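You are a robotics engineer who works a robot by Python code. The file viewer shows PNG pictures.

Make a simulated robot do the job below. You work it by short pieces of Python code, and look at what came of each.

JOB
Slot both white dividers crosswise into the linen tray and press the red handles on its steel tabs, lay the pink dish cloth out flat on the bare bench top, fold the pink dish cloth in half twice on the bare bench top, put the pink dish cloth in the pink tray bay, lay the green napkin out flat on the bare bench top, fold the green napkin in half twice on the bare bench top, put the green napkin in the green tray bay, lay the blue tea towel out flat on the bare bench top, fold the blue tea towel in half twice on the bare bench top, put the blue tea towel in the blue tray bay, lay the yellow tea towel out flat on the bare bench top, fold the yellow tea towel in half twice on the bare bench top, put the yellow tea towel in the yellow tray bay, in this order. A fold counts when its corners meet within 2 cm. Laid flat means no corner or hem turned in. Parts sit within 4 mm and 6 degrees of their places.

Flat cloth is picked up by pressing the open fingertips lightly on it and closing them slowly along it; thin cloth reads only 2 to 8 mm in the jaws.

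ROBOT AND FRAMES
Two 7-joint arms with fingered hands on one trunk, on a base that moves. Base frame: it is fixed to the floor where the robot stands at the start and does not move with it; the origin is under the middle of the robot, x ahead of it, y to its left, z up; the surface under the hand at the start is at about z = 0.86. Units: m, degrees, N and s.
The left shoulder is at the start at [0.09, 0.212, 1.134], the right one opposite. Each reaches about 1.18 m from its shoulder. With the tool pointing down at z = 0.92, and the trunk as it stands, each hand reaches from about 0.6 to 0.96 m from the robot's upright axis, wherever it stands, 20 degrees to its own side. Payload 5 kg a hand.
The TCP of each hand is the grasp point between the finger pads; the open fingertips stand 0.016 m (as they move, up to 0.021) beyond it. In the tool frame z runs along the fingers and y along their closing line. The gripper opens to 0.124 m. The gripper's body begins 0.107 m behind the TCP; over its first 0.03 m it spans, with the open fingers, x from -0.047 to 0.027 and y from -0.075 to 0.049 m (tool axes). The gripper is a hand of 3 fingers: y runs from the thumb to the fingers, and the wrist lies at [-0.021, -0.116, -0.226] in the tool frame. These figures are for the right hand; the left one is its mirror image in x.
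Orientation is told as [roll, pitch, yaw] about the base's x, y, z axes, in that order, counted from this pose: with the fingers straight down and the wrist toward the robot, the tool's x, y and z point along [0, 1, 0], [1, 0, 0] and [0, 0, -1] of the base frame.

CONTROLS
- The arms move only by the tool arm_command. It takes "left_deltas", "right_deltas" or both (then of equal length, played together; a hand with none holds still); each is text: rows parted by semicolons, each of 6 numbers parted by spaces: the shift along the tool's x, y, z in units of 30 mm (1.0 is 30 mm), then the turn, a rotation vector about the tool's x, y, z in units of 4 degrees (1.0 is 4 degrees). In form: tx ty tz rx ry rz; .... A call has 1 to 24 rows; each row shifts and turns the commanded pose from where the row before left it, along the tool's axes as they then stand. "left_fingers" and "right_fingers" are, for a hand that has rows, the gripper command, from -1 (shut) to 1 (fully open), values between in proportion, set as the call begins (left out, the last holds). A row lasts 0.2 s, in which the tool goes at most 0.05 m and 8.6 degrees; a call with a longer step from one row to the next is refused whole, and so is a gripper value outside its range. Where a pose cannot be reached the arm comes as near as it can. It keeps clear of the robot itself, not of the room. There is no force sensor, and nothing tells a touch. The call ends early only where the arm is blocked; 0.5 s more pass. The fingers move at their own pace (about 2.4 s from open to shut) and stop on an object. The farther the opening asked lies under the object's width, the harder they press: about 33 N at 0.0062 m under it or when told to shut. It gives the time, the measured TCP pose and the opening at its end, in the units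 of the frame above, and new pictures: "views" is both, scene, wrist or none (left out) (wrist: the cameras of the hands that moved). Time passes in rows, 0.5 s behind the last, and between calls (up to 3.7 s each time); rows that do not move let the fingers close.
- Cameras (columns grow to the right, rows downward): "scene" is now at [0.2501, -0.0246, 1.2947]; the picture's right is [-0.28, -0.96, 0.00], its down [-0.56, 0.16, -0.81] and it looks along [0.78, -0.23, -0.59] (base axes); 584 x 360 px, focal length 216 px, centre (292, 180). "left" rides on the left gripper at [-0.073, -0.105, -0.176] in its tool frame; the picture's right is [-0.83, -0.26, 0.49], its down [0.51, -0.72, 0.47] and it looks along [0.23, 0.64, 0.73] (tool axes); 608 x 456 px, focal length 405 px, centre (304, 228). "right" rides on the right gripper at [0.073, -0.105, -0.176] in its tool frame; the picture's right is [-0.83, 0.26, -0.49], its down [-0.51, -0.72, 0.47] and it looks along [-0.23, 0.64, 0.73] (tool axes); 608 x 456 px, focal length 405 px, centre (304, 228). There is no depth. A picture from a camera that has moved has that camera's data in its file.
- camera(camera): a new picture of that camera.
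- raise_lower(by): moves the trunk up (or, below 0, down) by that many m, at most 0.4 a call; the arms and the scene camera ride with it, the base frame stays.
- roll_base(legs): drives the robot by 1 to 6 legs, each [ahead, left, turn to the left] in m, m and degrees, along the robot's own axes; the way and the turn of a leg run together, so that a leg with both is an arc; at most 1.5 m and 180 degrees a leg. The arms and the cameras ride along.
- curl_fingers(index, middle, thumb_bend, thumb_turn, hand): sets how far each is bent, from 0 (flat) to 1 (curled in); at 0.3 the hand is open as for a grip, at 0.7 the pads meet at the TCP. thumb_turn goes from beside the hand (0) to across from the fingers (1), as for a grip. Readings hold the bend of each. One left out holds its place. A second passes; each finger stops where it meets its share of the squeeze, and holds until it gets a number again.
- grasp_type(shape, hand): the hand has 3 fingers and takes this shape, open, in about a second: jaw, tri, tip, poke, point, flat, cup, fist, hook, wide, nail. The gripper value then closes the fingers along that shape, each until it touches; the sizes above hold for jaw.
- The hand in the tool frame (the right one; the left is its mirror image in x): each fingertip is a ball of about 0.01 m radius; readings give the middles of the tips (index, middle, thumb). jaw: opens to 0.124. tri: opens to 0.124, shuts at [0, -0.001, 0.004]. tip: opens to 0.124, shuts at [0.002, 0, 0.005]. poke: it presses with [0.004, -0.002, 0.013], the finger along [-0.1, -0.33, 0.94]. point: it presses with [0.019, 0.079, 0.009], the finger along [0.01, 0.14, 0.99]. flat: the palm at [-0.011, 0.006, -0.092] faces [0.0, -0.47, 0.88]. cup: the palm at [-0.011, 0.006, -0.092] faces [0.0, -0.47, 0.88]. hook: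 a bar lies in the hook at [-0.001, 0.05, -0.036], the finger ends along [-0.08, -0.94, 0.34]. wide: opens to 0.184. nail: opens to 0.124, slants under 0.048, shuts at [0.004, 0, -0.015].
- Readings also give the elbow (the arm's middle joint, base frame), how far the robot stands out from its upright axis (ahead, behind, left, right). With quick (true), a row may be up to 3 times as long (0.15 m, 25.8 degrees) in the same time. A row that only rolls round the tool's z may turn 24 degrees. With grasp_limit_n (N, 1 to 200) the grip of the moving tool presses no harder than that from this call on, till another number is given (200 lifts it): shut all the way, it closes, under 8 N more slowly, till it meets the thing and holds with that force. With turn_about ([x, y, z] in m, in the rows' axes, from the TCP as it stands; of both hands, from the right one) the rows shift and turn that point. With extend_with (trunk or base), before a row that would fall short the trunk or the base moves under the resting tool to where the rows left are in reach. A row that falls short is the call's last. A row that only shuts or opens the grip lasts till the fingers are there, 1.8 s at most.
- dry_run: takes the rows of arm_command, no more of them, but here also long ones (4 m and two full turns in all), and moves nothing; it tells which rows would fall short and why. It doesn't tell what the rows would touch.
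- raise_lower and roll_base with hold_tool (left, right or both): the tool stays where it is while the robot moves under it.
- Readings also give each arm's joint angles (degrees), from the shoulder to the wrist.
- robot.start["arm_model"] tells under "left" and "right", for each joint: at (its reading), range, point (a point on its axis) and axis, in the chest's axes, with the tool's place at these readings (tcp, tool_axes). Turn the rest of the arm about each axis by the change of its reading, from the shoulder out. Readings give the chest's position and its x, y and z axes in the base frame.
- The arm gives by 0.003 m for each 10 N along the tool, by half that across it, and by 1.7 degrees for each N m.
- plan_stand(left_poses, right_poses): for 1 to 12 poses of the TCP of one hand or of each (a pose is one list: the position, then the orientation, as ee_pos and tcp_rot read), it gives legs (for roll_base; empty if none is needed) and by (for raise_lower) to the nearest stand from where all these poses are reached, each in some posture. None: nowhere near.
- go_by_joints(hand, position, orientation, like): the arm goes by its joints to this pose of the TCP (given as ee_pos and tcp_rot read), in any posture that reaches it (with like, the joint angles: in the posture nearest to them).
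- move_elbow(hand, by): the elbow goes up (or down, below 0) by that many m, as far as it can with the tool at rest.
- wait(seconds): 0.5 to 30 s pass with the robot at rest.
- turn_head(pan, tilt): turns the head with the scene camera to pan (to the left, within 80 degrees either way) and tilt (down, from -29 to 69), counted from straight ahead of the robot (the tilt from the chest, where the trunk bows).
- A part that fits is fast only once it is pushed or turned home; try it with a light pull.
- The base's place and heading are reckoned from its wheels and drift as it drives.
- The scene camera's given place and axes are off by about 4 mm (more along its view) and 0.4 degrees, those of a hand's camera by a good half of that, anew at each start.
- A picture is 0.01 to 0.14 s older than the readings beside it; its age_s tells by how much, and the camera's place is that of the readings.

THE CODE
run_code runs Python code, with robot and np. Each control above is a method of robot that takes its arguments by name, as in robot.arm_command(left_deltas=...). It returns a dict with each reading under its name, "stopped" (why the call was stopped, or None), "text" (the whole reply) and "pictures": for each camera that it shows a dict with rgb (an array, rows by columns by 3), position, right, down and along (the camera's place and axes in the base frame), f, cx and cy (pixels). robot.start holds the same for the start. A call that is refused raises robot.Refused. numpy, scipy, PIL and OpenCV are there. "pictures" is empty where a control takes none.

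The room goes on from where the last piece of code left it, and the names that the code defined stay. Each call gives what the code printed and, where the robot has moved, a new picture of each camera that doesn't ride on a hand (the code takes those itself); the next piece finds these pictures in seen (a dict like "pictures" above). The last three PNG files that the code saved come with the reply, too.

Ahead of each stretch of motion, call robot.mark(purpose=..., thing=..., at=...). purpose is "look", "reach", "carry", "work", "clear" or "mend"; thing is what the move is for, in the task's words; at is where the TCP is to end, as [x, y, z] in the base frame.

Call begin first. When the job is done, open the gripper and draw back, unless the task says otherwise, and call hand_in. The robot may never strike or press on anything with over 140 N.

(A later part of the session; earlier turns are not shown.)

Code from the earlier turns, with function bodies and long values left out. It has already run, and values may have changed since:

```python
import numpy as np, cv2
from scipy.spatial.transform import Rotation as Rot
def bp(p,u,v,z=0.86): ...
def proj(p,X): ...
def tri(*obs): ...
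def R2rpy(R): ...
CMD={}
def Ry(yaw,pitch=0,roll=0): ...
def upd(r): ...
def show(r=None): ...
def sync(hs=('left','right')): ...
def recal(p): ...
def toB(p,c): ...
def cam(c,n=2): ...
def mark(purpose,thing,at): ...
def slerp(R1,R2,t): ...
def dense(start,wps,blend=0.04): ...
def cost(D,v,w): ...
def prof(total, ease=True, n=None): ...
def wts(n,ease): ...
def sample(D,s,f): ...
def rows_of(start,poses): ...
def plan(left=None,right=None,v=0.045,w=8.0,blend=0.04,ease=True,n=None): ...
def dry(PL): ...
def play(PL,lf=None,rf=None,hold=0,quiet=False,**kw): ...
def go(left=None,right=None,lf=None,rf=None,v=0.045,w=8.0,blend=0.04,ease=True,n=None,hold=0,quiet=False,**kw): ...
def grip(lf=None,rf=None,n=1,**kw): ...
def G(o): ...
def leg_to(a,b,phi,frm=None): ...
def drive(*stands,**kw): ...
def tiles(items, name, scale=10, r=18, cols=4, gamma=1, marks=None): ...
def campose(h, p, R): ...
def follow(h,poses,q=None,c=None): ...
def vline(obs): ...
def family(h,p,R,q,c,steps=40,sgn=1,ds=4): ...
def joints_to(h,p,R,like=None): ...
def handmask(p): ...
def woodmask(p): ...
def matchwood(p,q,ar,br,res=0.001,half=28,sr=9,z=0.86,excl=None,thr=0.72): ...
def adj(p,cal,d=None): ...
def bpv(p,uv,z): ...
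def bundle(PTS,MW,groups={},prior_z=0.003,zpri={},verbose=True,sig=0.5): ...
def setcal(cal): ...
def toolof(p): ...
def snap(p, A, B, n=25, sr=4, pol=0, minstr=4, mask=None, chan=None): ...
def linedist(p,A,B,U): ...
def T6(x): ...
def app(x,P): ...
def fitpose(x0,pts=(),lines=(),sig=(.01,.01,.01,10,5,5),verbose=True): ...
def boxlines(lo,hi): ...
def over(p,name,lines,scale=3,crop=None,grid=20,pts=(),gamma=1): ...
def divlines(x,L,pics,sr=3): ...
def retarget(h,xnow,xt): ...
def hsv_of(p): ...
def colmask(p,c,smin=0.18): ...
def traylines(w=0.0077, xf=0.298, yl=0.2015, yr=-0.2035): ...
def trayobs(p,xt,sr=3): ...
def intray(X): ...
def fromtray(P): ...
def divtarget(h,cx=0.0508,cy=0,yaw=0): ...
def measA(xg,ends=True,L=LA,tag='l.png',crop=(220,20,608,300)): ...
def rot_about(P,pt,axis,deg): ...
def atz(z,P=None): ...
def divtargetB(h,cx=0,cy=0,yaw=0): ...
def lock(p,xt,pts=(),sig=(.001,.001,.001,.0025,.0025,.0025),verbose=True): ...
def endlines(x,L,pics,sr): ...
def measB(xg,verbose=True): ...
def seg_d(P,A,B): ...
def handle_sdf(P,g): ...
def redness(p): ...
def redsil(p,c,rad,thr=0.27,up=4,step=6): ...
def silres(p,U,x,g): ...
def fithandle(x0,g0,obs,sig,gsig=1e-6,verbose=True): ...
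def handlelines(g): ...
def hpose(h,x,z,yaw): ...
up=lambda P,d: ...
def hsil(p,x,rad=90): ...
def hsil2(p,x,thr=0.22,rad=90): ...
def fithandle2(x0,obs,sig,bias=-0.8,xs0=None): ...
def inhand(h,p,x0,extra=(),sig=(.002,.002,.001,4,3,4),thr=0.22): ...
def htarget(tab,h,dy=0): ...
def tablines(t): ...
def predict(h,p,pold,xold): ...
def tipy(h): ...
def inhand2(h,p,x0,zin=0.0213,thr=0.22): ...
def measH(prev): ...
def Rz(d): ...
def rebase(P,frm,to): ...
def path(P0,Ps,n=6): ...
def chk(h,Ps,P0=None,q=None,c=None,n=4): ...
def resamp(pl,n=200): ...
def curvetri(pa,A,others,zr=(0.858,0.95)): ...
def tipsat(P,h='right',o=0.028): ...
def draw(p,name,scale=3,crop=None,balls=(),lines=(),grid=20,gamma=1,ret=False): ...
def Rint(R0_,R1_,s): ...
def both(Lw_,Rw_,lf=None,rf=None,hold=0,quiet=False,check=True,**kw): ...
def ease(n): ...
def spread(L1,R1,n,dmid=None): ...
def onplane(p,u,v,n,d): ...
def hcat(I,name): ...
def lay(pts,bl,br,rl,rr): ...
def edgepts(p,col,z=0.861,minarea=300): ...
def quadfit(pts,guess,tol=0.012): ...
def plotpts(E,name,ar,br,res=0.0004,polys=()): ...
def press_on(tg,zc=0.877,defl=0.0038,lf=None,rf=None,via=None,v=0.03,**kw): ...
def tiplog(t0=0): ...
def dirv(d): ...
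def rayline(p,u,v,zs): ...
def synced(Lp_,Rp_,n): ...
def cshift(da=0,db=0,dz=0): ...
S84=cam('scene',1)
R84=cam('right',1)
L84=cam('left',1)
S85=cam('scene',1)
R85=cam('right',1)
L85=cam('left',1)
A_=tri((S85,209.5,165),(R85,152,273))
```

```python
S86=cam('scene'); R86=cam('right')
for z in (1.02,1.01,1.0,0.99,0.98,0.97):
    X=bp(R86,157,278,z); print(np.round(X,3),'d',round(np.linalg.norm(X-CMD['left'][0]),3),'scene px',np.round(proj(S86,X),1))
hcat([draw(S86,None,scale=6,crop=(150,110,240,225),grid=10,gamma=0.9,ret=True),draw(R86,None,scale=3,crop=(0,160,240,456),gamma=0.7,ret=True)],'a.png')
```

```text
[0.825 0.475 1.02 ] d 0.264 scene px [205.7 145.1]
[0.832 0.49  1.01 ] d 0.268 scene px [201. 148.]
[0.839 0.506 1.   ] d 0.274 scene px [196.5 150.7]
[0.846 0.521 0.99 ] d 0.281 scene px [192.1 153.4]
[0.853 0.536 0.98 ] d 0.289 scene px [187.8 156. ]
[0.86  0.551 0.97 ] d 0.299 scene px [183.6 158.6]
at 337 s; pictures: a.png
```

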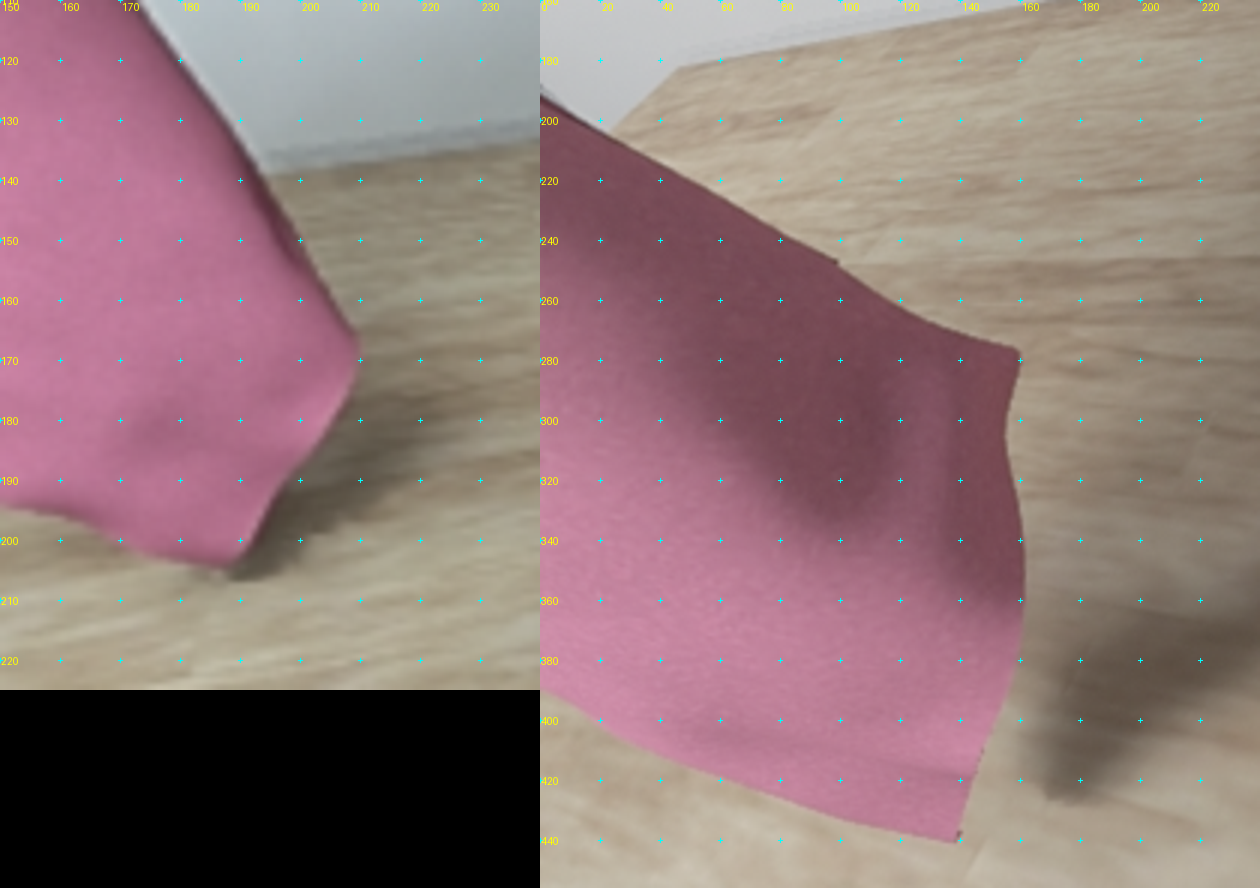

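```python
Lp=[(np.array([0.83,0.59,1.265]),Ry(-50,-5,25)),(np.array([0.85,0.59,1.27]),Ry(-95,-5,25))]
Rt=Ry(35,0,62); tz=Rt[:,2]; print(np.round(tz,2))
Pa=np.array([0.785,0.535,1.02])
Rp=[(np.array([0.825,0.39,1.04]),Ry(20,0,58)),(Pa-0.11*tz,Rt)]
chk('left',Lp,n=2); chk('right',Rp+[(Pa,Rt)],n=2)
```

```text
[-0.51  0.72 -0.47]
left [0.813 0.585 1.263] [ 25.  -5. -30.] q [148.  41. -82.  94.  72. -81.  17.] e 0.0 elb [0.42 0.92 1.29]
left [0.83  0.59  1.265] [ 25.  -5. -50.] q [144.  43. -78.  90.  84. -72.  -7.] e 0.0 elb [0.42 0.93 1.27]
left [0.84  0.59  1.268] [ 25.  -5. -73.] q [140.  43. -73.  82. 101. -71. -36.] e 0.0 elb [0.43 0.93 1.25]
left [0.85 0.59 1.27] [ 25.  -5. -95.] q [137.  38. -68.  69. 115. -81. -64.] e 0.0 elb [0.45 0.9  1.24]
right [0.816 0.366 1.03 ] [56.  0. 13.] q [116.  49. -79.  94. 112. -36.  39.] e 0.0 elb [ 0.4  -0.13  1.1 ]
right [0.825 0.39  1.04 ] [58. -0. 20.] q [114.  44. -74.  87. 120. -43.  27.] e 0.0 elb [ 0.43 -0.1   1.08]
right [0.833 0.423 1.056] [60.  0. 27.] q [114.  38. -71.  79. 126. -50.  19.] e 0.0 elb [ 0.46 -0.06  1.08]
right [0.841 0.455 1.072] [62.  0. 35.] q [114.  31. -69.  69. 131. -59.  13.] e 0.0 elb [ 0.49 -0.01  1.08]
right [0.813 0.495 1.046] [62.  0. 35.] q [112.  31. -71.  76. 129. -53.  16.] e 0.0 elb [ 0.49 -0.01  1.06]
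right [0.785 0.535 1.02 ] [62.  0. 35.] q [111.  30. -73.  81. 126. -47.  19.] e 0.0 elb [ 0.49 -0.    1.05]
at 337 s; pictures: none, as the robot has not moved
```

```python
mark('mend','pink dish cloth',list(Rp[-1][0]))
A_,B_=synced(Lp,Rp,14)
r=both(A_,B_)
S87=cam('scene',1); R87=cam('right',1)
```

```text
t 340.7 stopped: None base [-0.0248  0.4166  0.2   ] chest z 1.1437
  left [0.8508 0.5894 1.2678] [ 25.3  -5.2 -95.1] open 0.0 elb [0.45 0.9  1.23] q [136  38 -66  69 114 -81 -64] err [ 0.8 -0.6 -2.2]
  right [0.839  0.4537 1.0719] [61.9 -0.3 35.1] open 0.0407 elb [ 0.49 -0.    1.07] q [113  30 -67  70 129 -60  13] err [-1.7 -1.7  0.3]
at 342 s; pictures: scene
```

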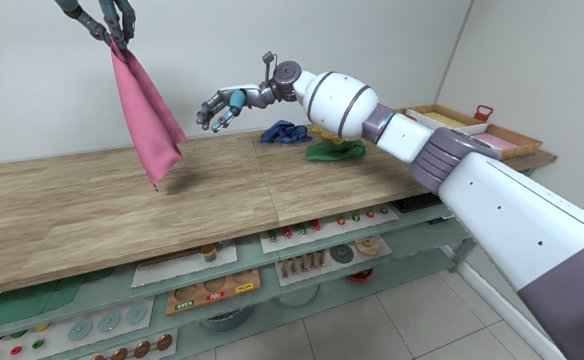

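```python
S87=cam('scene',1); R87=cam('right',1)
hcat([draw(S87,None,scale=4,crop=(90,20,290,235),grid=10,gamma=0.9,ret=True),draw(R87,None,scale=1.9,gamma=0.7,ret=True)],'a.png')
```

```text
at 345 s; pictures: a.png
```

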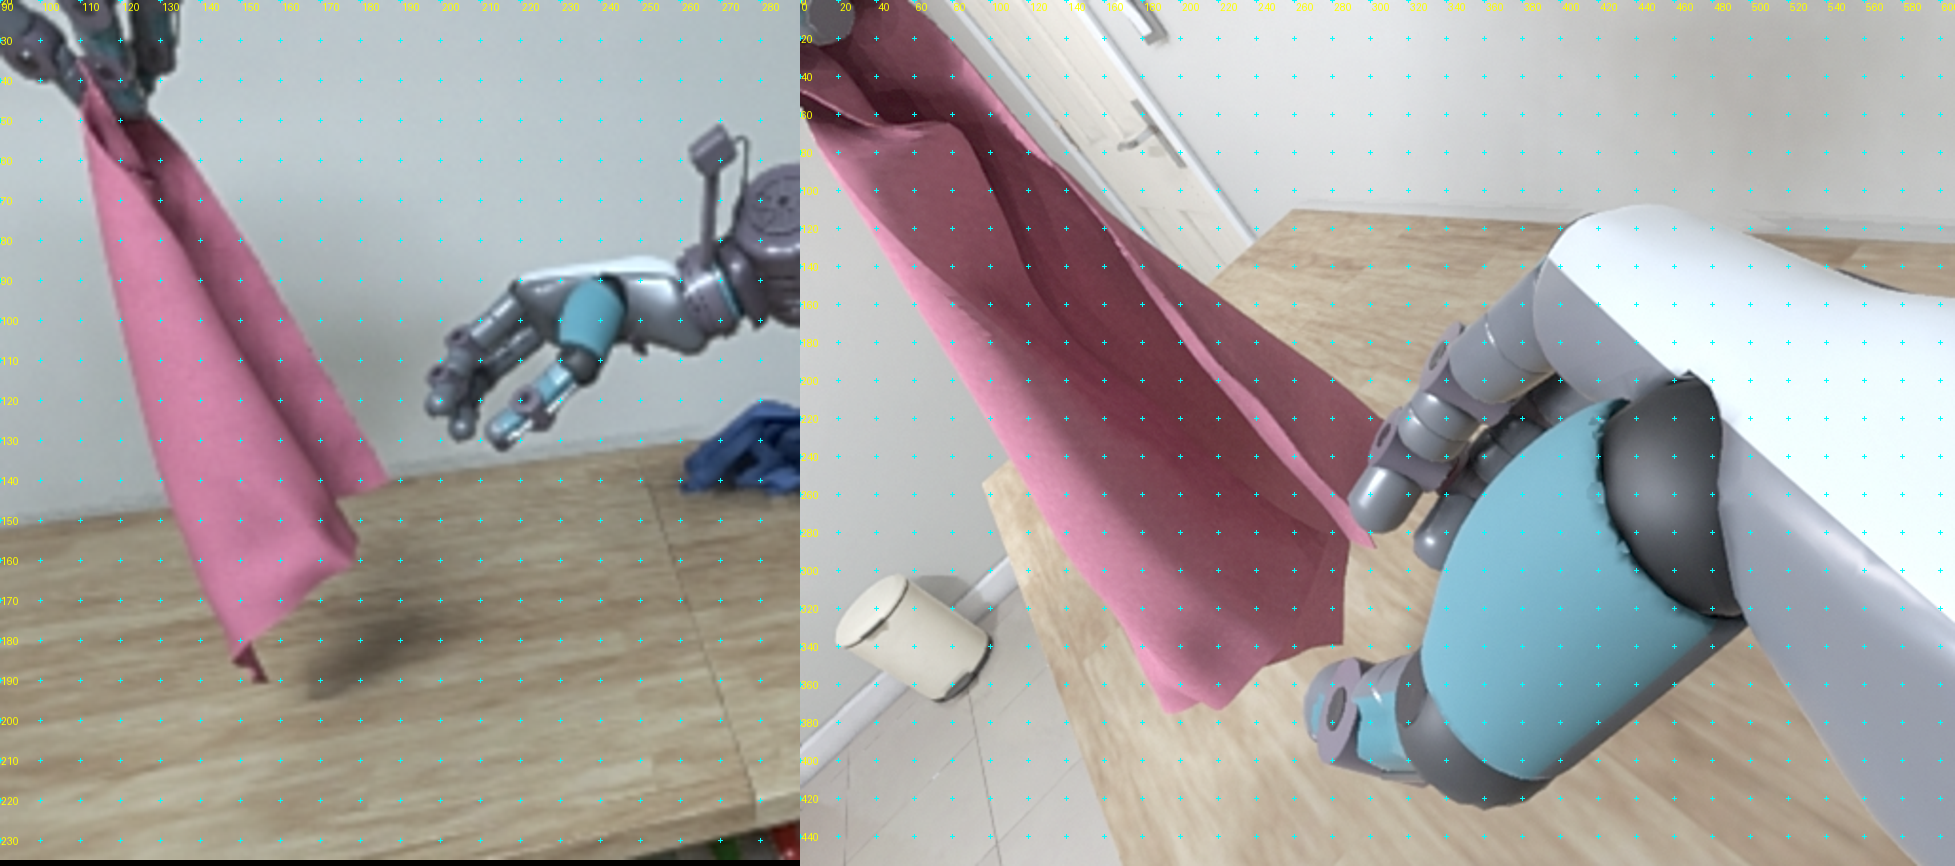

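```python
S88=cam('scene',1); R88=cam('right',1); L88=cam('left',1)
hcat([draw(S88,None,scale=7,crop=(120,80,220,200),grid=10,gamma=0.8,ret=True),draw(R88,None,scale=3,crop=(60,100,360,400),gamma=0.55,ret=True)],'a.png')
draw(L88,'b.png',scale=1.6,gamma=0.7)
```

```text
at 345 s; pictures: a.png, b.png
```

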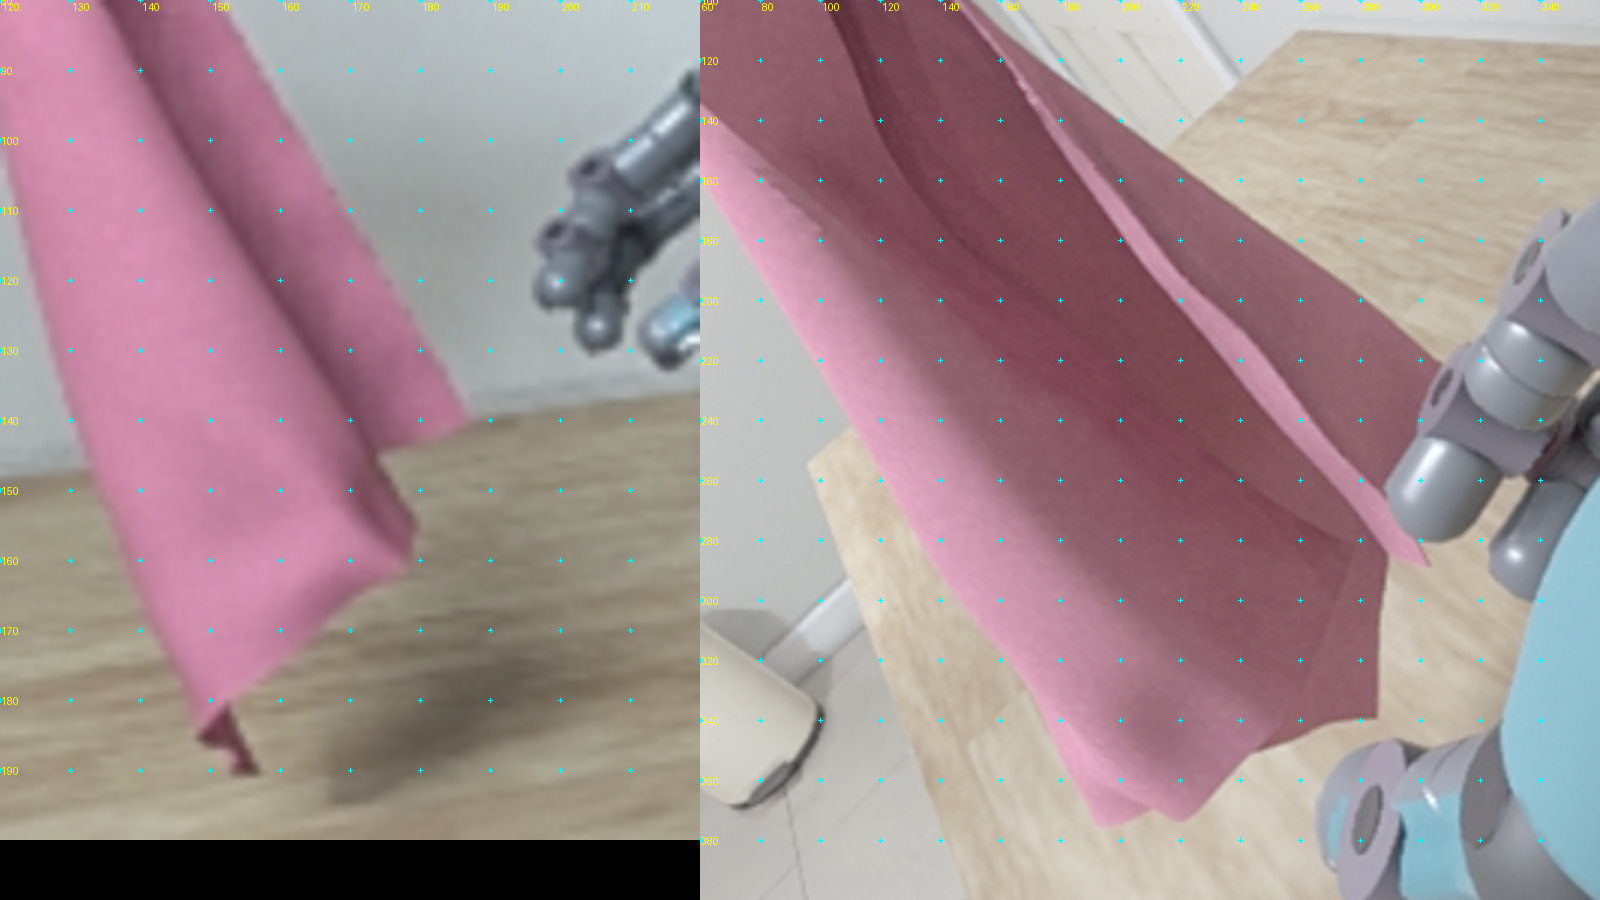

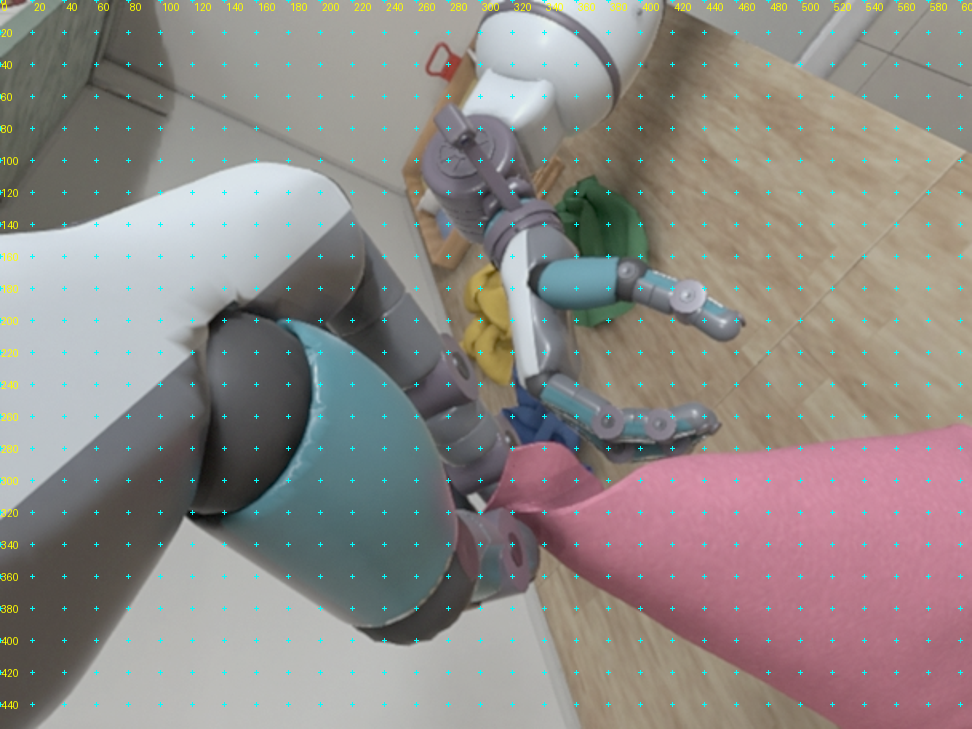

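```python
print('A',tri((S88,179.5,155),(R88,278,281)))
print('B',tri((S88,187.5,140),(R88,303,288)))
print('bot',tri((S88,157,190),(R88,286,339)))
print('A bottom hem');curvetri(R88,[(272,295),(262,318),(245,350),(232,363),(220,373)],[(S88,[(179.5,155),(178,161),(168,166),(160,174),(152,181),(149,185)])],zr=(0.9,1.05))
print('B hem');curvetri(S88,[(183,133),(176,122),(168,108),(160,95)],[(R88,[(303,288),(290,265),(262,236),(240,210),(215,188),(190,155),(165,122),(150,100)])],zr=(0.98,1.2))
print('B bottom hem');
for u,v in [(181,143),(174,145)]:
    for z in (1.01,1.0,0.99,0.98): 
        X=bp(S88,u,v,z); print((u,v),np.round(X,3),np.round(proj(R88,X)))
print(R88['position'])
```

```text
A (array([0.8487, 0.5626, 1.001 ]), [array([-4.1, -3.6]), array([ 8.7, 14.6])])
B (array([0.8575, 0.5237, 1.0266]), [array([0.1, 0.1]), array([-0.2, -0.3])])
bot (array([0.8235, 0.6408, 0.8967]), [array([0.3, 0.2]), array([-0.5, -0.7])])
A bottom hem
(272, 295) [0.84  0.562 1.013] 26.9
(262, 318) [0.821 0.644 0.939] 7.9
(245, 350) [0.794 0.562 0.994] 0.3
(232, 363) [0.782 0.545 1.008] 0.1
(220, 373) [0.771 0.546 1.009] 0.2
B hem
(183, 133) [0.863 0.531 1.047] 0.6
(176, 122) [0.861 0.539 1.08 ] 0.4
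(168, 108) [0.86  0.546 1.119] 0.5
(160, 95) [0.862 0.554 1.152] 0.3
B bottom hem
(181, 143) [0.881 0.549 1.01 ] [317. 267.]
(181, 143) [0.904 0.554 1.   ] [337. 254.]
(181, 143) [0.927 0.559 0.99 ] [356. 241.]
(181, 143) [0.949 0.564 0.98 ] [373. 229.]
(174, 145) [0.873 0.567 1.01 ] [299. 267.]
(174, 145) [0.896 0.573 1.   ] [319. 253.]
(174, 145) [0.918 0.579 0.99 ] [337. 241.]
(174, 145) [0.941 0.585 0.98 ] [353. 230.]
[0.8221 0.2943 1.2177]
at 345 s; pictures: none, as the robot has not moved
```

```python
Rt=Ry(-3,0,68); Pb=np.array([0.867,0.5435,1.041])
Rp=[(Pb-0.05*Rt[:,2]+np.array([-0.002,0,0]),Ry(4,0,67)),(Pb,Rt)]
chk('right',Rp,n=2)
mark('mend','pink dish cloth',list(Pb))
go(right=Rp,v=0.022,w=7,blend=0.03)
S89=cam('scene',1); R89=cam('right',1)
hcat([draw(S89,None,scale=7,crop=(130,80,230,200),grid=10,gamma=0.8,ret=True),draw(R89,None,scale=3,crop=(120,140,420,440),gamma=0.55,ret=True)],'a.png')
```

```text
right [0.852 0.476 1.066] [64. -0. 19.] q [114.  35. -73.  81. 120. -39.  31.] e 0.0 elb [ 0.47 -0.04  1.07]
right [0.863 0.497 1.06 ] [67.  0.  4.] q [125.  38. -93.  91.  97. -17.  69.] e 0.0 elb [ 0.47 -0.06  1.14]
right [0.865 0.52  1.05 ] [68. -0.  0.] q [ 129.   36. -100.   92.   72.  -12.   99.] e 0.0 elb [ 0.48 -0.04  1.17]
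right [0.867 0.544 1.041] [68.  0. -3.] q [122.  34. -90.  93.  54. -20. 112.] e 0.0 elb [ 0.48 -0.03  1.12]
t 347.0 stopped: None base [-0.0249  0.4166  0.2   ] chest z 1.146
  left [0.8505 0.5894 1.2682] [ 25.3  -5.2 -95. ] open 0.0 elb [0.45 0.9  1.23] q [136  38 -66  69 114 -81 -64] err [ 0.5 -0.6 -1.8]
  right [0.8664 0.5416 1.0406] [68.1  0.  -3.2] open 0.0407 elb [ 0.48 -0.03  1.11] q [120  34 -88  93  54 -20 111] err [-0.6 -1.9 -0.4]
at 347 s; pictures: scene, a.png
```

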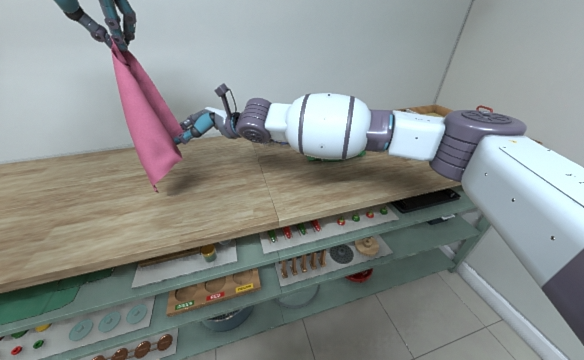

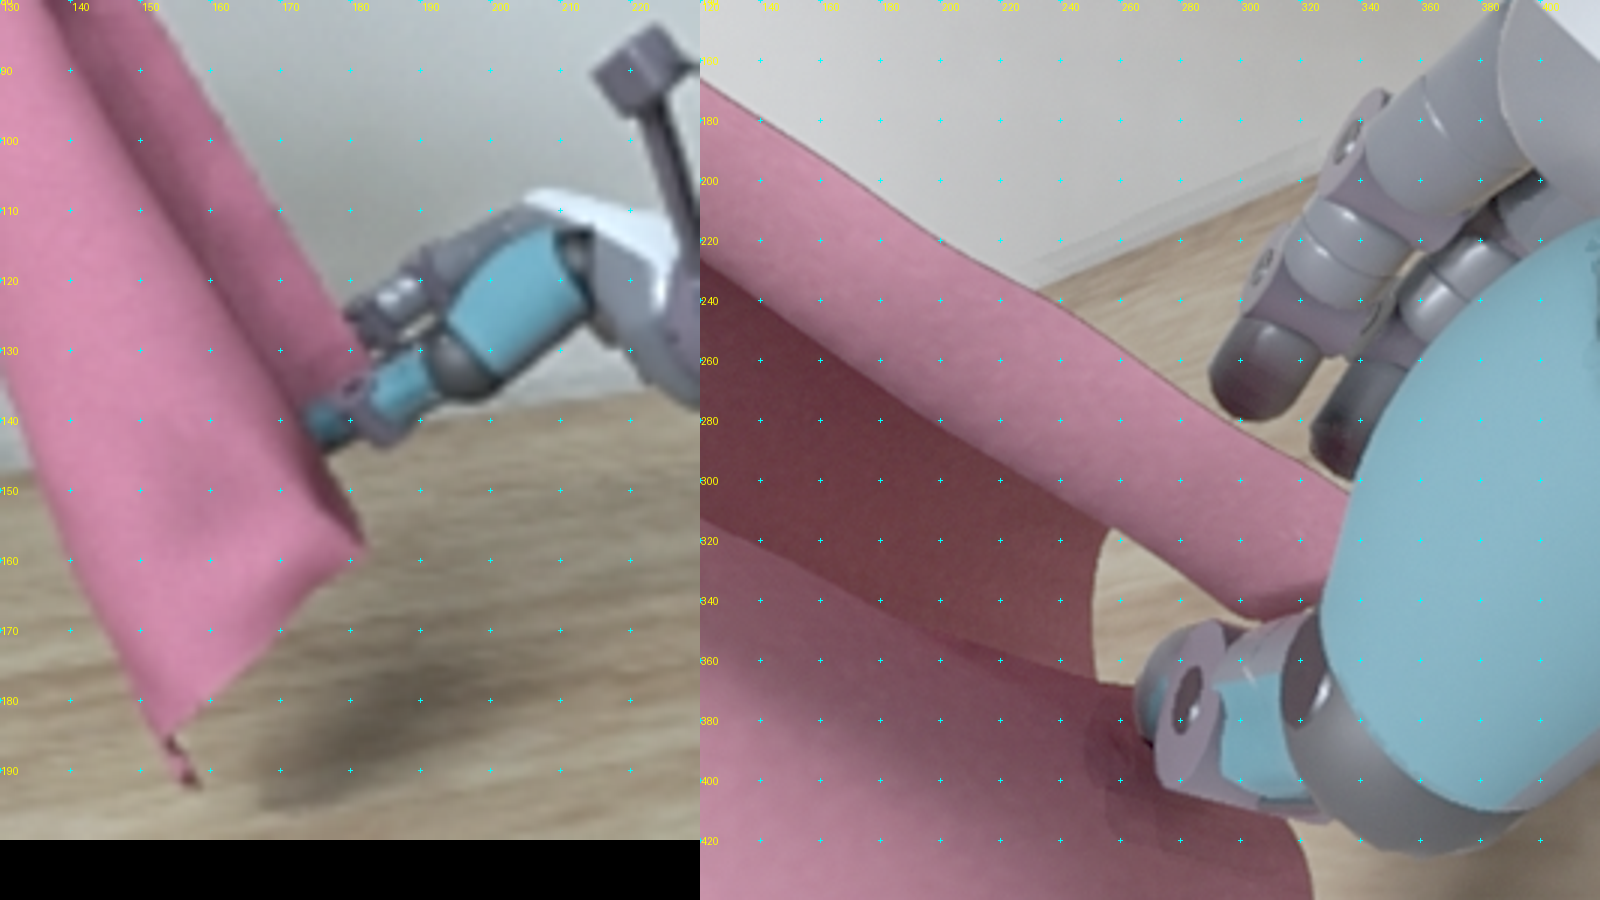

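```python
mark('mend','pink dish cloth',[0.72,0.42,1.17])
grip(rf=-1,n=6,grasp_limit_n=9)
d0=np.linalg.norm(CMD['left'][0]-CMD['right'][0]); print(d0)
L1=(np.array([0.72,0.645,1.20]),Ry(-90,-15,20)); R1=(np.array([0.72,0.415,1.20]),Ry(10,0,5))
A_,B_=spread(L1,R1,15,dmid=0.008)
for h,X in (('left',A_),('right',B_)):
    o=follow(h,X); print(h,[np.round(x[0]).astype(int).tolist() for x in o[::3]],max(x[1] for x in o))
```

```text
t 350.6 stopped: None base [-0.0249  0.4166  0.2   ] chest z 1.146
  left [0.8507 0.5896 1.2679] [ 25.3  -5.2 -95. ] open 0.0 elb [0.45 0.9  1.23] q [136  38 -66  69 114 -81 -64] err [ 0.7 -0.4 -2.1]
  right [0.8666 0.5417 1.0405] [68.1  0.  -3.2] open 0.0 elb [ 0.48 -0.03  1.11] q [120  34 -88  93  54 -20 111] err [-0.4 -1.8 -0.5]
0.23429095159651397
left [[136, 39, -66, 70, 114, -82, -64], [135, 43, -65, 74, 116, -81, -61], [132, 48, -64, 81, 118, -79, -59], [130, 53, -63, 87, 120, -76, -56], [127, 57, -62, 93, 121, -73, -54]] 0.0001878822785705131
right [[123, 35, -91, 94, 58, -21, 108], [133, 37, -98, 98, 70, -27, 96], [143, 39, -101, 101, 81, -39, 82], [152, 38, -102, 102, 88, -53, 72], [158, 36, -102, 102, 91, -64, 65]] 0.00018886747562973761
at 351 s; pictures: scene
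```

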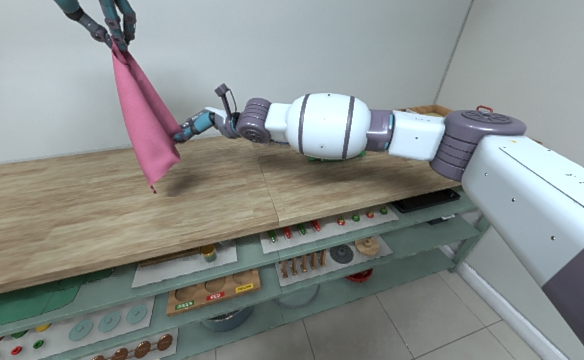

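```python
L1=(np.array([0.66,0.600,1.19]),Ry(-90,-20,35)); R1=(np.array([0.66,0.370,1.19]),Ry(10,5,5))
A_,B_=spread(L1,R1,16,dmid=0.008)
mark('mend','pink dish cloth',list(R1[0]))
r=both(A_,B_)
S90=cam('scene',1); R90=cam('right',1); L90=cam('left',1)
draw(S90,'a.png',scale=2)
hcat([draw(L90,None,scale=1.4,ret=True),draw(R90,None,scale=1.4,ret=True)],'b.png')
```

```text
t 355.2 stopped: None base [-0.0249  0.4166  0.2   ] chest z 1.1442
  left [0.66   0.5978 1.1871] [ 35.  -20.4 -89.9] open 0.0 elb [0.27 1.06 1.14] q [121  68 -60 118 113 -49 -46] err [-0.  -2.2 -2.9]
  right [0.6582 0.372  1.1866] [5.1 5.  9.9] open 0.0 elb [ 0.4  -0.08  1.32] q [152  41 -88 110  91 -82  62] err [-1.8  2.  -3.4]
at 357 s; pictures: scene, a.png, b.png
```

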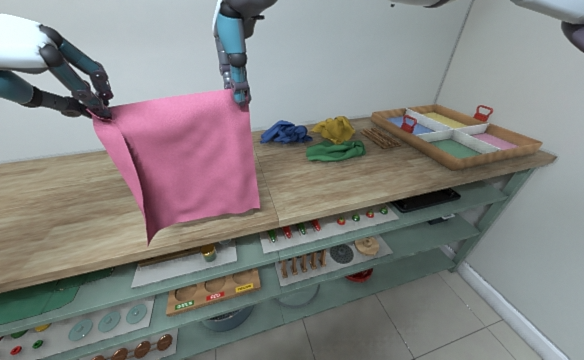

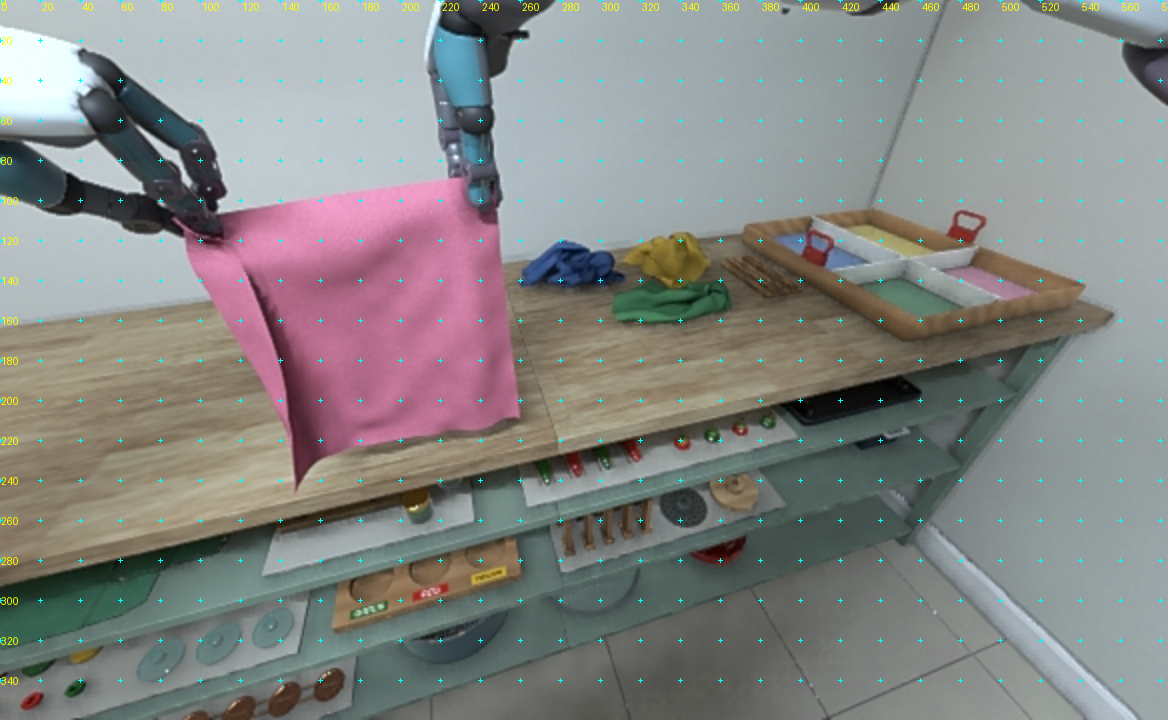

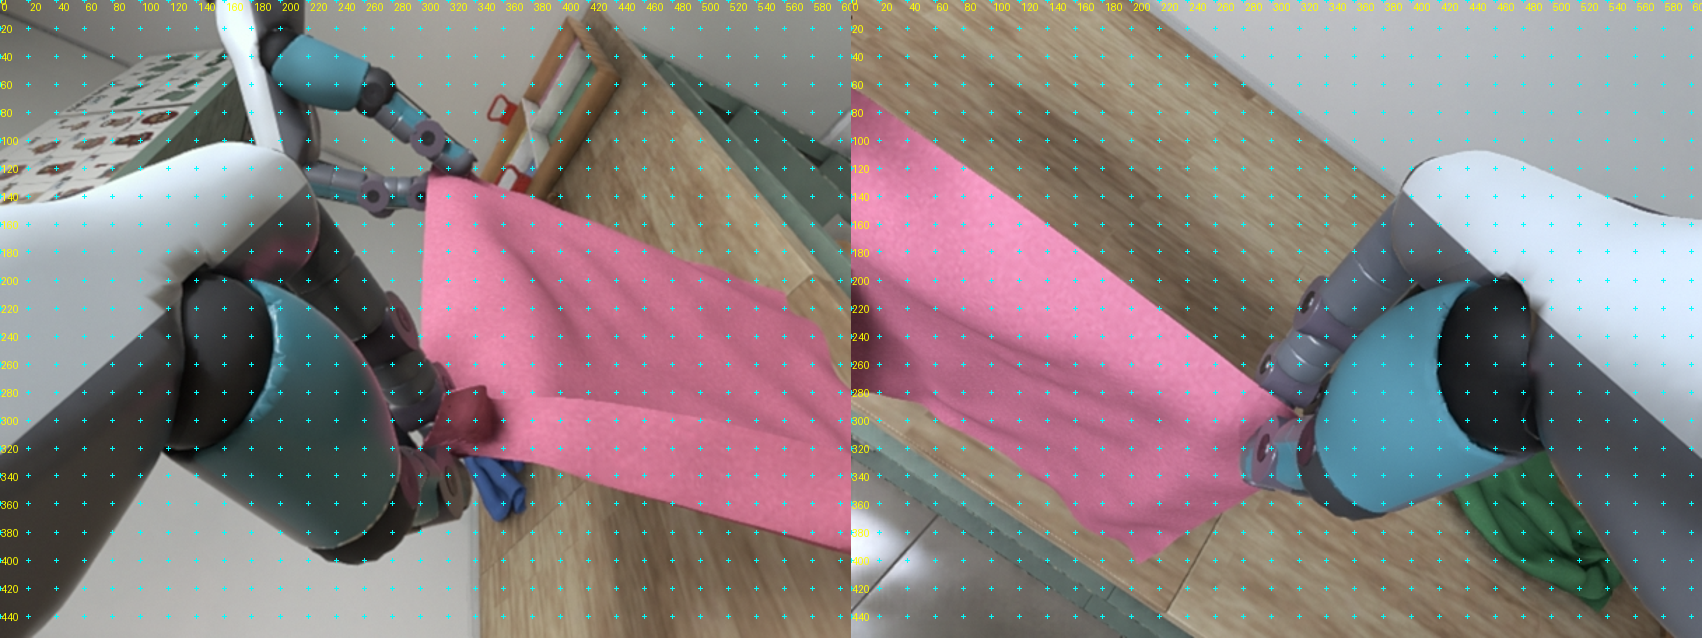

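```python
def Rb(deg): return Rot.from_rotvec([0,np.radians(deg),0]).as_matrix()
LR=lambda phi,beta: Rb(-phi)@Ry(-90,-(90-beta),0)
print(np.round(LR(60,45),2))
Lp=[(np.array([0.62,0.600,1.17]),LR(55,50)),(np.array([0.60,0.600,1.11]),LR(60,42))]
Rp=[(np.array([0.62,0.370,1.17]),Ry(10,5,3)),(np.array([0.60,0.370,1.11]),Ry(10,5,0))]
A_,B_=synced(Lp,Rp,8)
for h,X in (('left',A_),('right',B_)):
    o=follow(h,X); print(h,[np.round(x[0]).astype(int).tolist() for x in o[::3]],max(x[1] for x in o))
mark('mend','pink dish cloth',[0.915,0.37,0.893])
r=both(A_,B_)
S91=cam('scene',1); R91=cam('right',1); L91=cam('left',1)
draw(S91,'a.png',scale=2)
hcat([draw(L91,None,scale=1.4,ret=True),draw(R91,None,scale=1.4,ret=True)],'b.png')
```

```text
[[ 0.5  -0.61  0.61]
 [ 0.   -0.71 -0.71]
 [ 0.87  0.35 -0.35]]
left [[117, 70, -58, 118, 119, -46, -57], [96, 74, -45, 118, 151, -46, -111], [86, 75, -42, 119, 160, -48, -127]] 3.756568404511129e-05
right [[152, 42, -88, 111, 91, -82, 63], [153, 43, -89, 117, 90, -83, 67], [151, 43, -91, 122, 87, -83, 70]] 0.00019460804430815508
Traceback (most recent call last):
  File "code193", line 10, in <module>
    r=both(A_,B_)
  File "code111", line 22, in both
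    out=upd(robot.arm_command(**a_,**kw)); CMD.update(new)
            ~~~~~~~~~~~~~~~~~^^^^^^^^^^^
Refused: row 2 steps farther than a row can; nothing moved
at 358 s; pictures: scene
```

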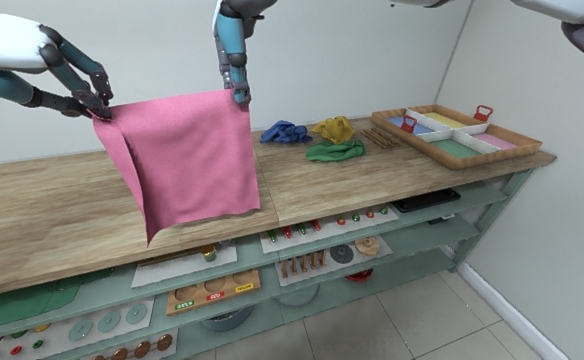

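```python
def maxstep(h,X):
    P=[CMD[h]]+list(X); return round(max(np.linalg.norm(b[0]-a[0]) for a,b in zip(P,P[1:])),3), round(max(np.degrees(Rot.from_matrix(a[1].T@b[1]).magnitude()) for a,b in zip(P,P[1:])),1)
def rep(A_,B_,k=3):
    for h,X in (('left',A_),('right',B_)):
        if X is None: continue
        o=follow(h,X); print(h,'step',maxstep(h,X),[np.round(x[0]).astype(int).tolist() for x in o[::k]+[o[-1]]],'e',round(max(x[1] for x in o),4))
RL0=CMD['left'][1]; RL1=LR(50,46)
Lp=[(np.array([0.62,0.600,1.17]),Rint(RL0,RL1,0.43)),(np.array([0.60,0.600,1.11]),RL1)]
A_,B_=synced(Lp,Rp,8); rep(A_,B_)
r=both(A_,B_)
S91=cam('scene',1); R91=cam('right',1); L91=cam('left',1)
draw(S91,'a.png',scale=2)
hcat([draw(L91,None,scale=1.4,ret=True),draw(R91,None,scale=1.4,ret=True)],'b.png')
```

```text
left step (np.float64(0.016), np.float64(5.4)) [[119, 70, -59, 118, 116, -48, -51], [107, 75, -53, 121, 136, -42, -79], [93, 76, -47, 120, 154, -45, -110], [91, 76, -46, 119, 157, -47, -116]] e 0.0
right step (np.float64(0.016), np.float64(0.8)) [[152, 42, -88, 111, 91, -82, 63], [153, 43, -89, 117, 90, -83, 67], [151, 43, -91, 122, 87, -83, 70], [151, 43, -92, 123, 86, -83, 71]] e 0.0002
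t 364.1 stopped: None base [-0.0248  0.4166  0.2   ] chest z 1.1428
  left [0.6008 0.5991 1.11  ] [  59.   -26.8 -126.8] open 0.0 elb [0.2  1.08 1.07] q [  90   75  -45  119  157  -47 -115] err [ 0.8 -0.9  0. ]
  right [0.6017 0.3715 1.1105] [-0.1  5.1 10. ] open 0.0 elb [ 0.4  -0.09  1.3 ] q [151  43 -91 122  86 -83  71] err [1.7 1.5 0.5]
at 364 s; pictures: scene, a.png, b.png
```

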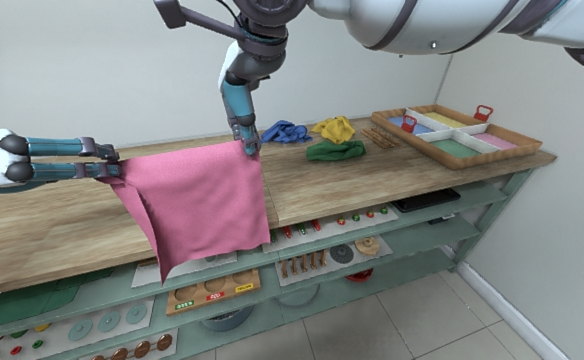

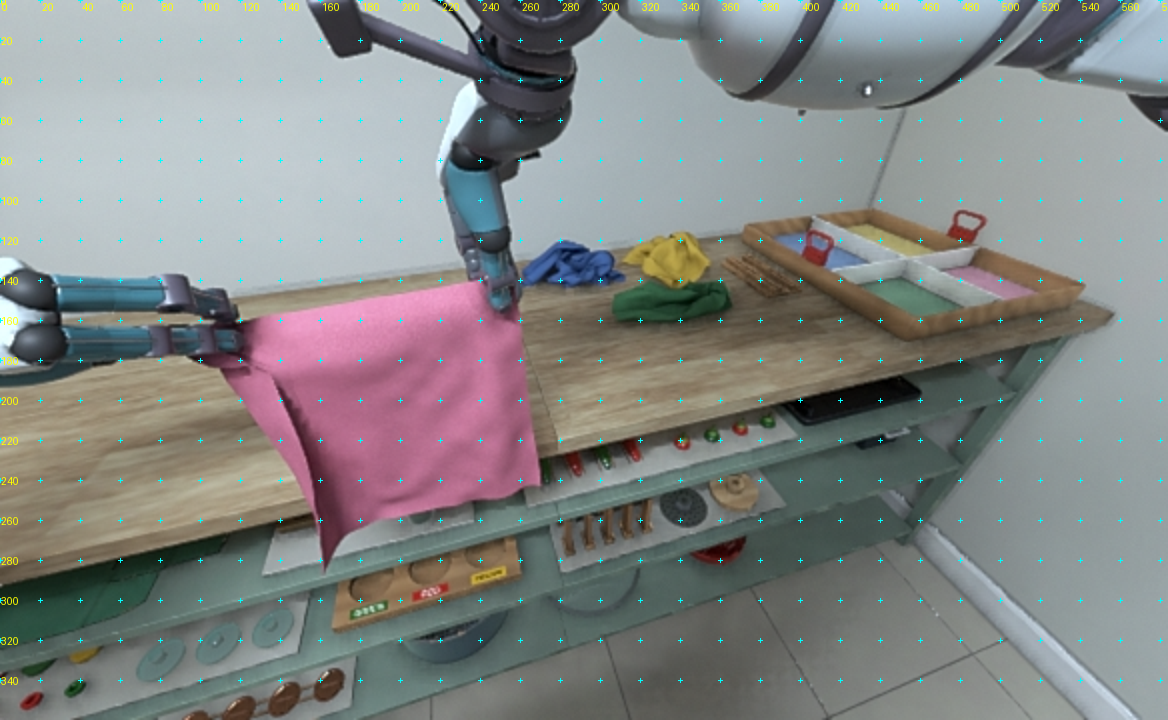

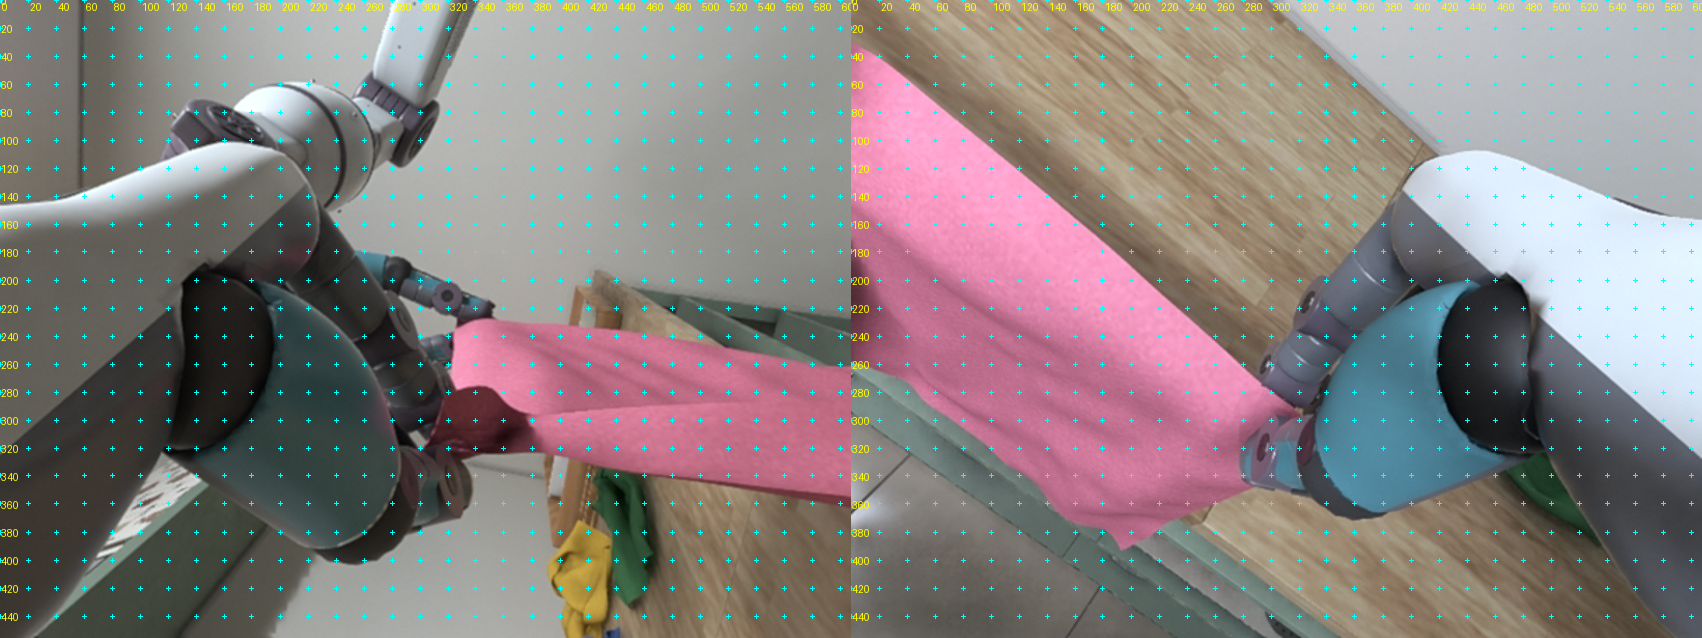

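```python
mark('mend','pink dish cloth',[0.76,0.40,1.26])
Lp=[(np.array([0.63,0.605,1.20]),Rint(CMD['left'][1],Ry(-80,-15,10),0.5)),(np.array([0.76,0.610,1.22]),Ry(-80,-15,10))]
Rp=[(np.array([0.63,0.385,1.21]),Ry(10,2,-8)),(np.array([0.76,0.40,1.26]),Ry(10,0,-20))]
A_,B_=synced(Lp,Rp,11); rep(A_,B_)
r=both(A_,B_,quiet=True)
grip(lf=G(0.09),n=7,grasp_limit_n=9)
S92=cam('scene',1); L92=cam('left',1)
hcat([draw(S92,None,scale=3,crop=(0,0,300,260),ret=True),draw(L92,None,scale=1.7,gamma=0.7,ret=True)],'b.png')
```

```text
left step (np.float64(0.025), np.float64(6.8)) [[93, 76, -46, 119, 153, -47, -107], [111, 72, -53, 116, 137, -51, -72], [124, 62, -59, 104, 126, -63, -50], [130, 53, -65, 91, 120, -72, -42], [131, 51, -66, 87, 120, -73, -41]] e 0.0
right step (np.float64(0.026), np.float64(2.4)) [[152, 42, -91, 121, 86, -84, 70], [157, 38, -90, 115, 88, -89, 65], [159, 31, -91, 104, 86, -92, 57], [159, 25, -94, 92, 82, -92, 48], [159, 24, -95, 90, 81, -92, 46]] e 0.0
t 369.7 stopped: None base [-0.0249  0.4166  0.2   ] chest z 1.1448
  left [0.7601 0.6088 1.2205] [  9.9 -15.  -80.2] open 0.0879 elb [0.39 0.98 1.19] q [131  51 -66  87 120 -73 -41] err [ 0.1 -1.2  0.5]
  right [0.758  0.3987 1.2607] [-20.4   0.   10.1] open 0.0 elb [0.45 0.05 1.38] q [156  24 -92  90  79 -94  46] err [-2.  -1.3  0.7]
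at 371 s; pictures: scene, b.png
```

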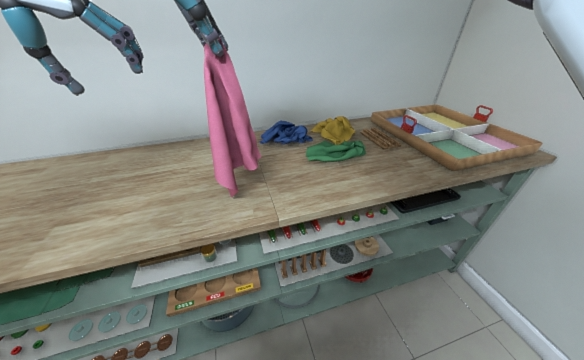

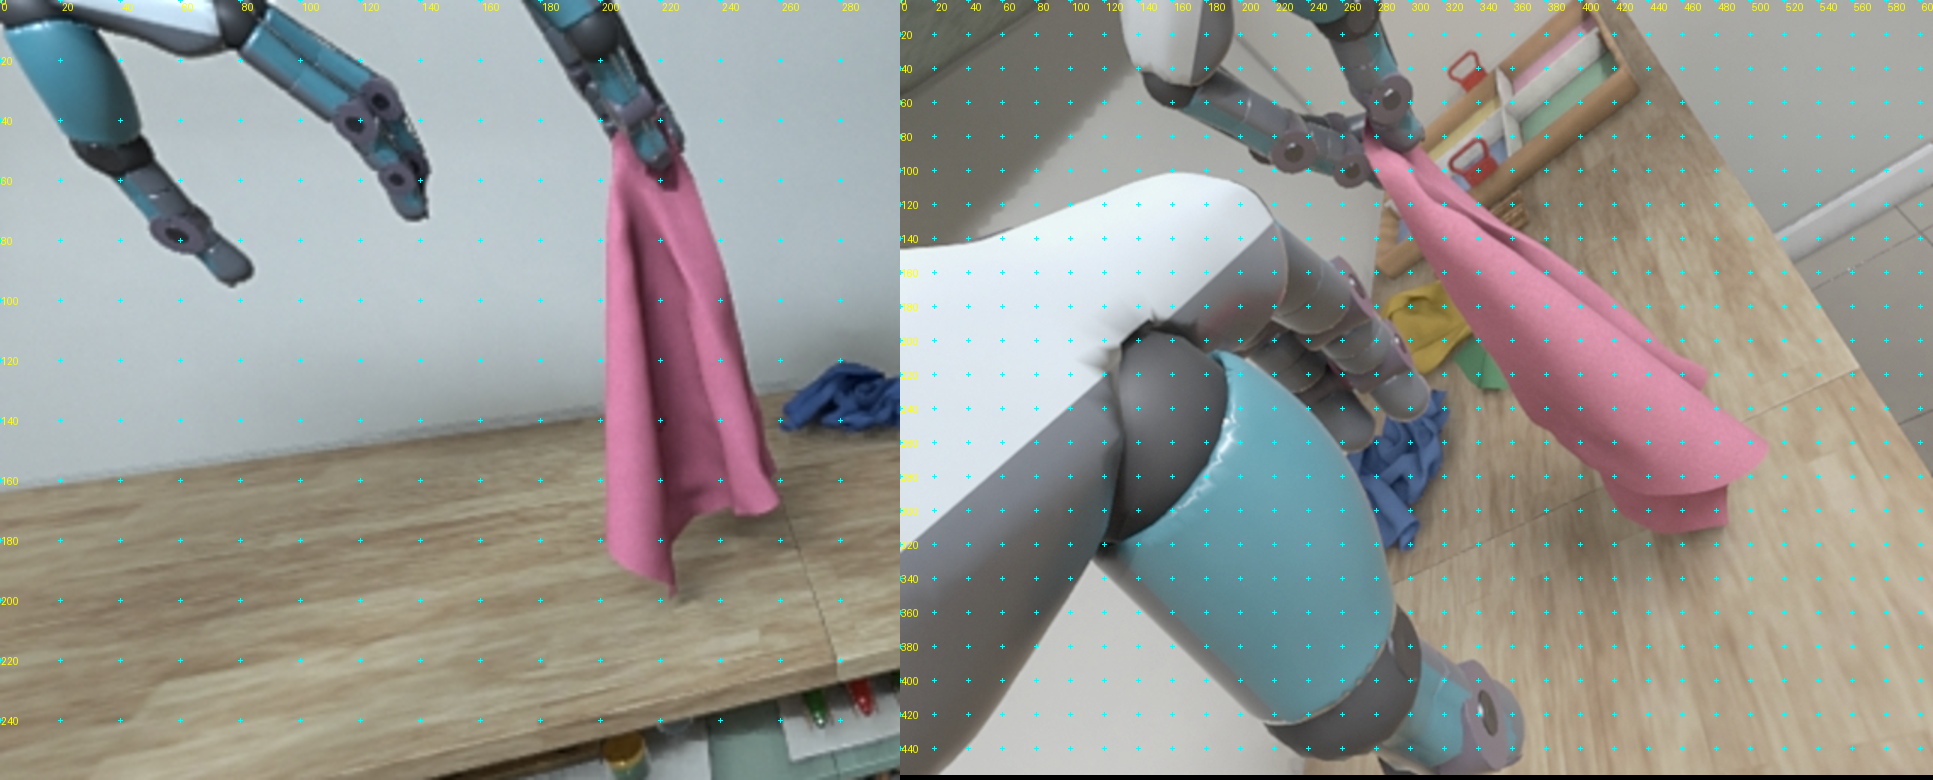

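```python
S93=cam('scene'); L93=cam('left'); R93=cam('right')
hcat([draw(S93,None,scale=5,crop=(170,30,290,215),grid=10,gamma=0.8,ret=True),draw(L93,None,scale=3.2,crop=(250,60,550,350),gamma=0.7,ret=True)],'a.png')
draw(R93,'b.png',scale=1.6,gamma=0.7)
```

```text
at 374 s; pictures: a.png, b.png
```

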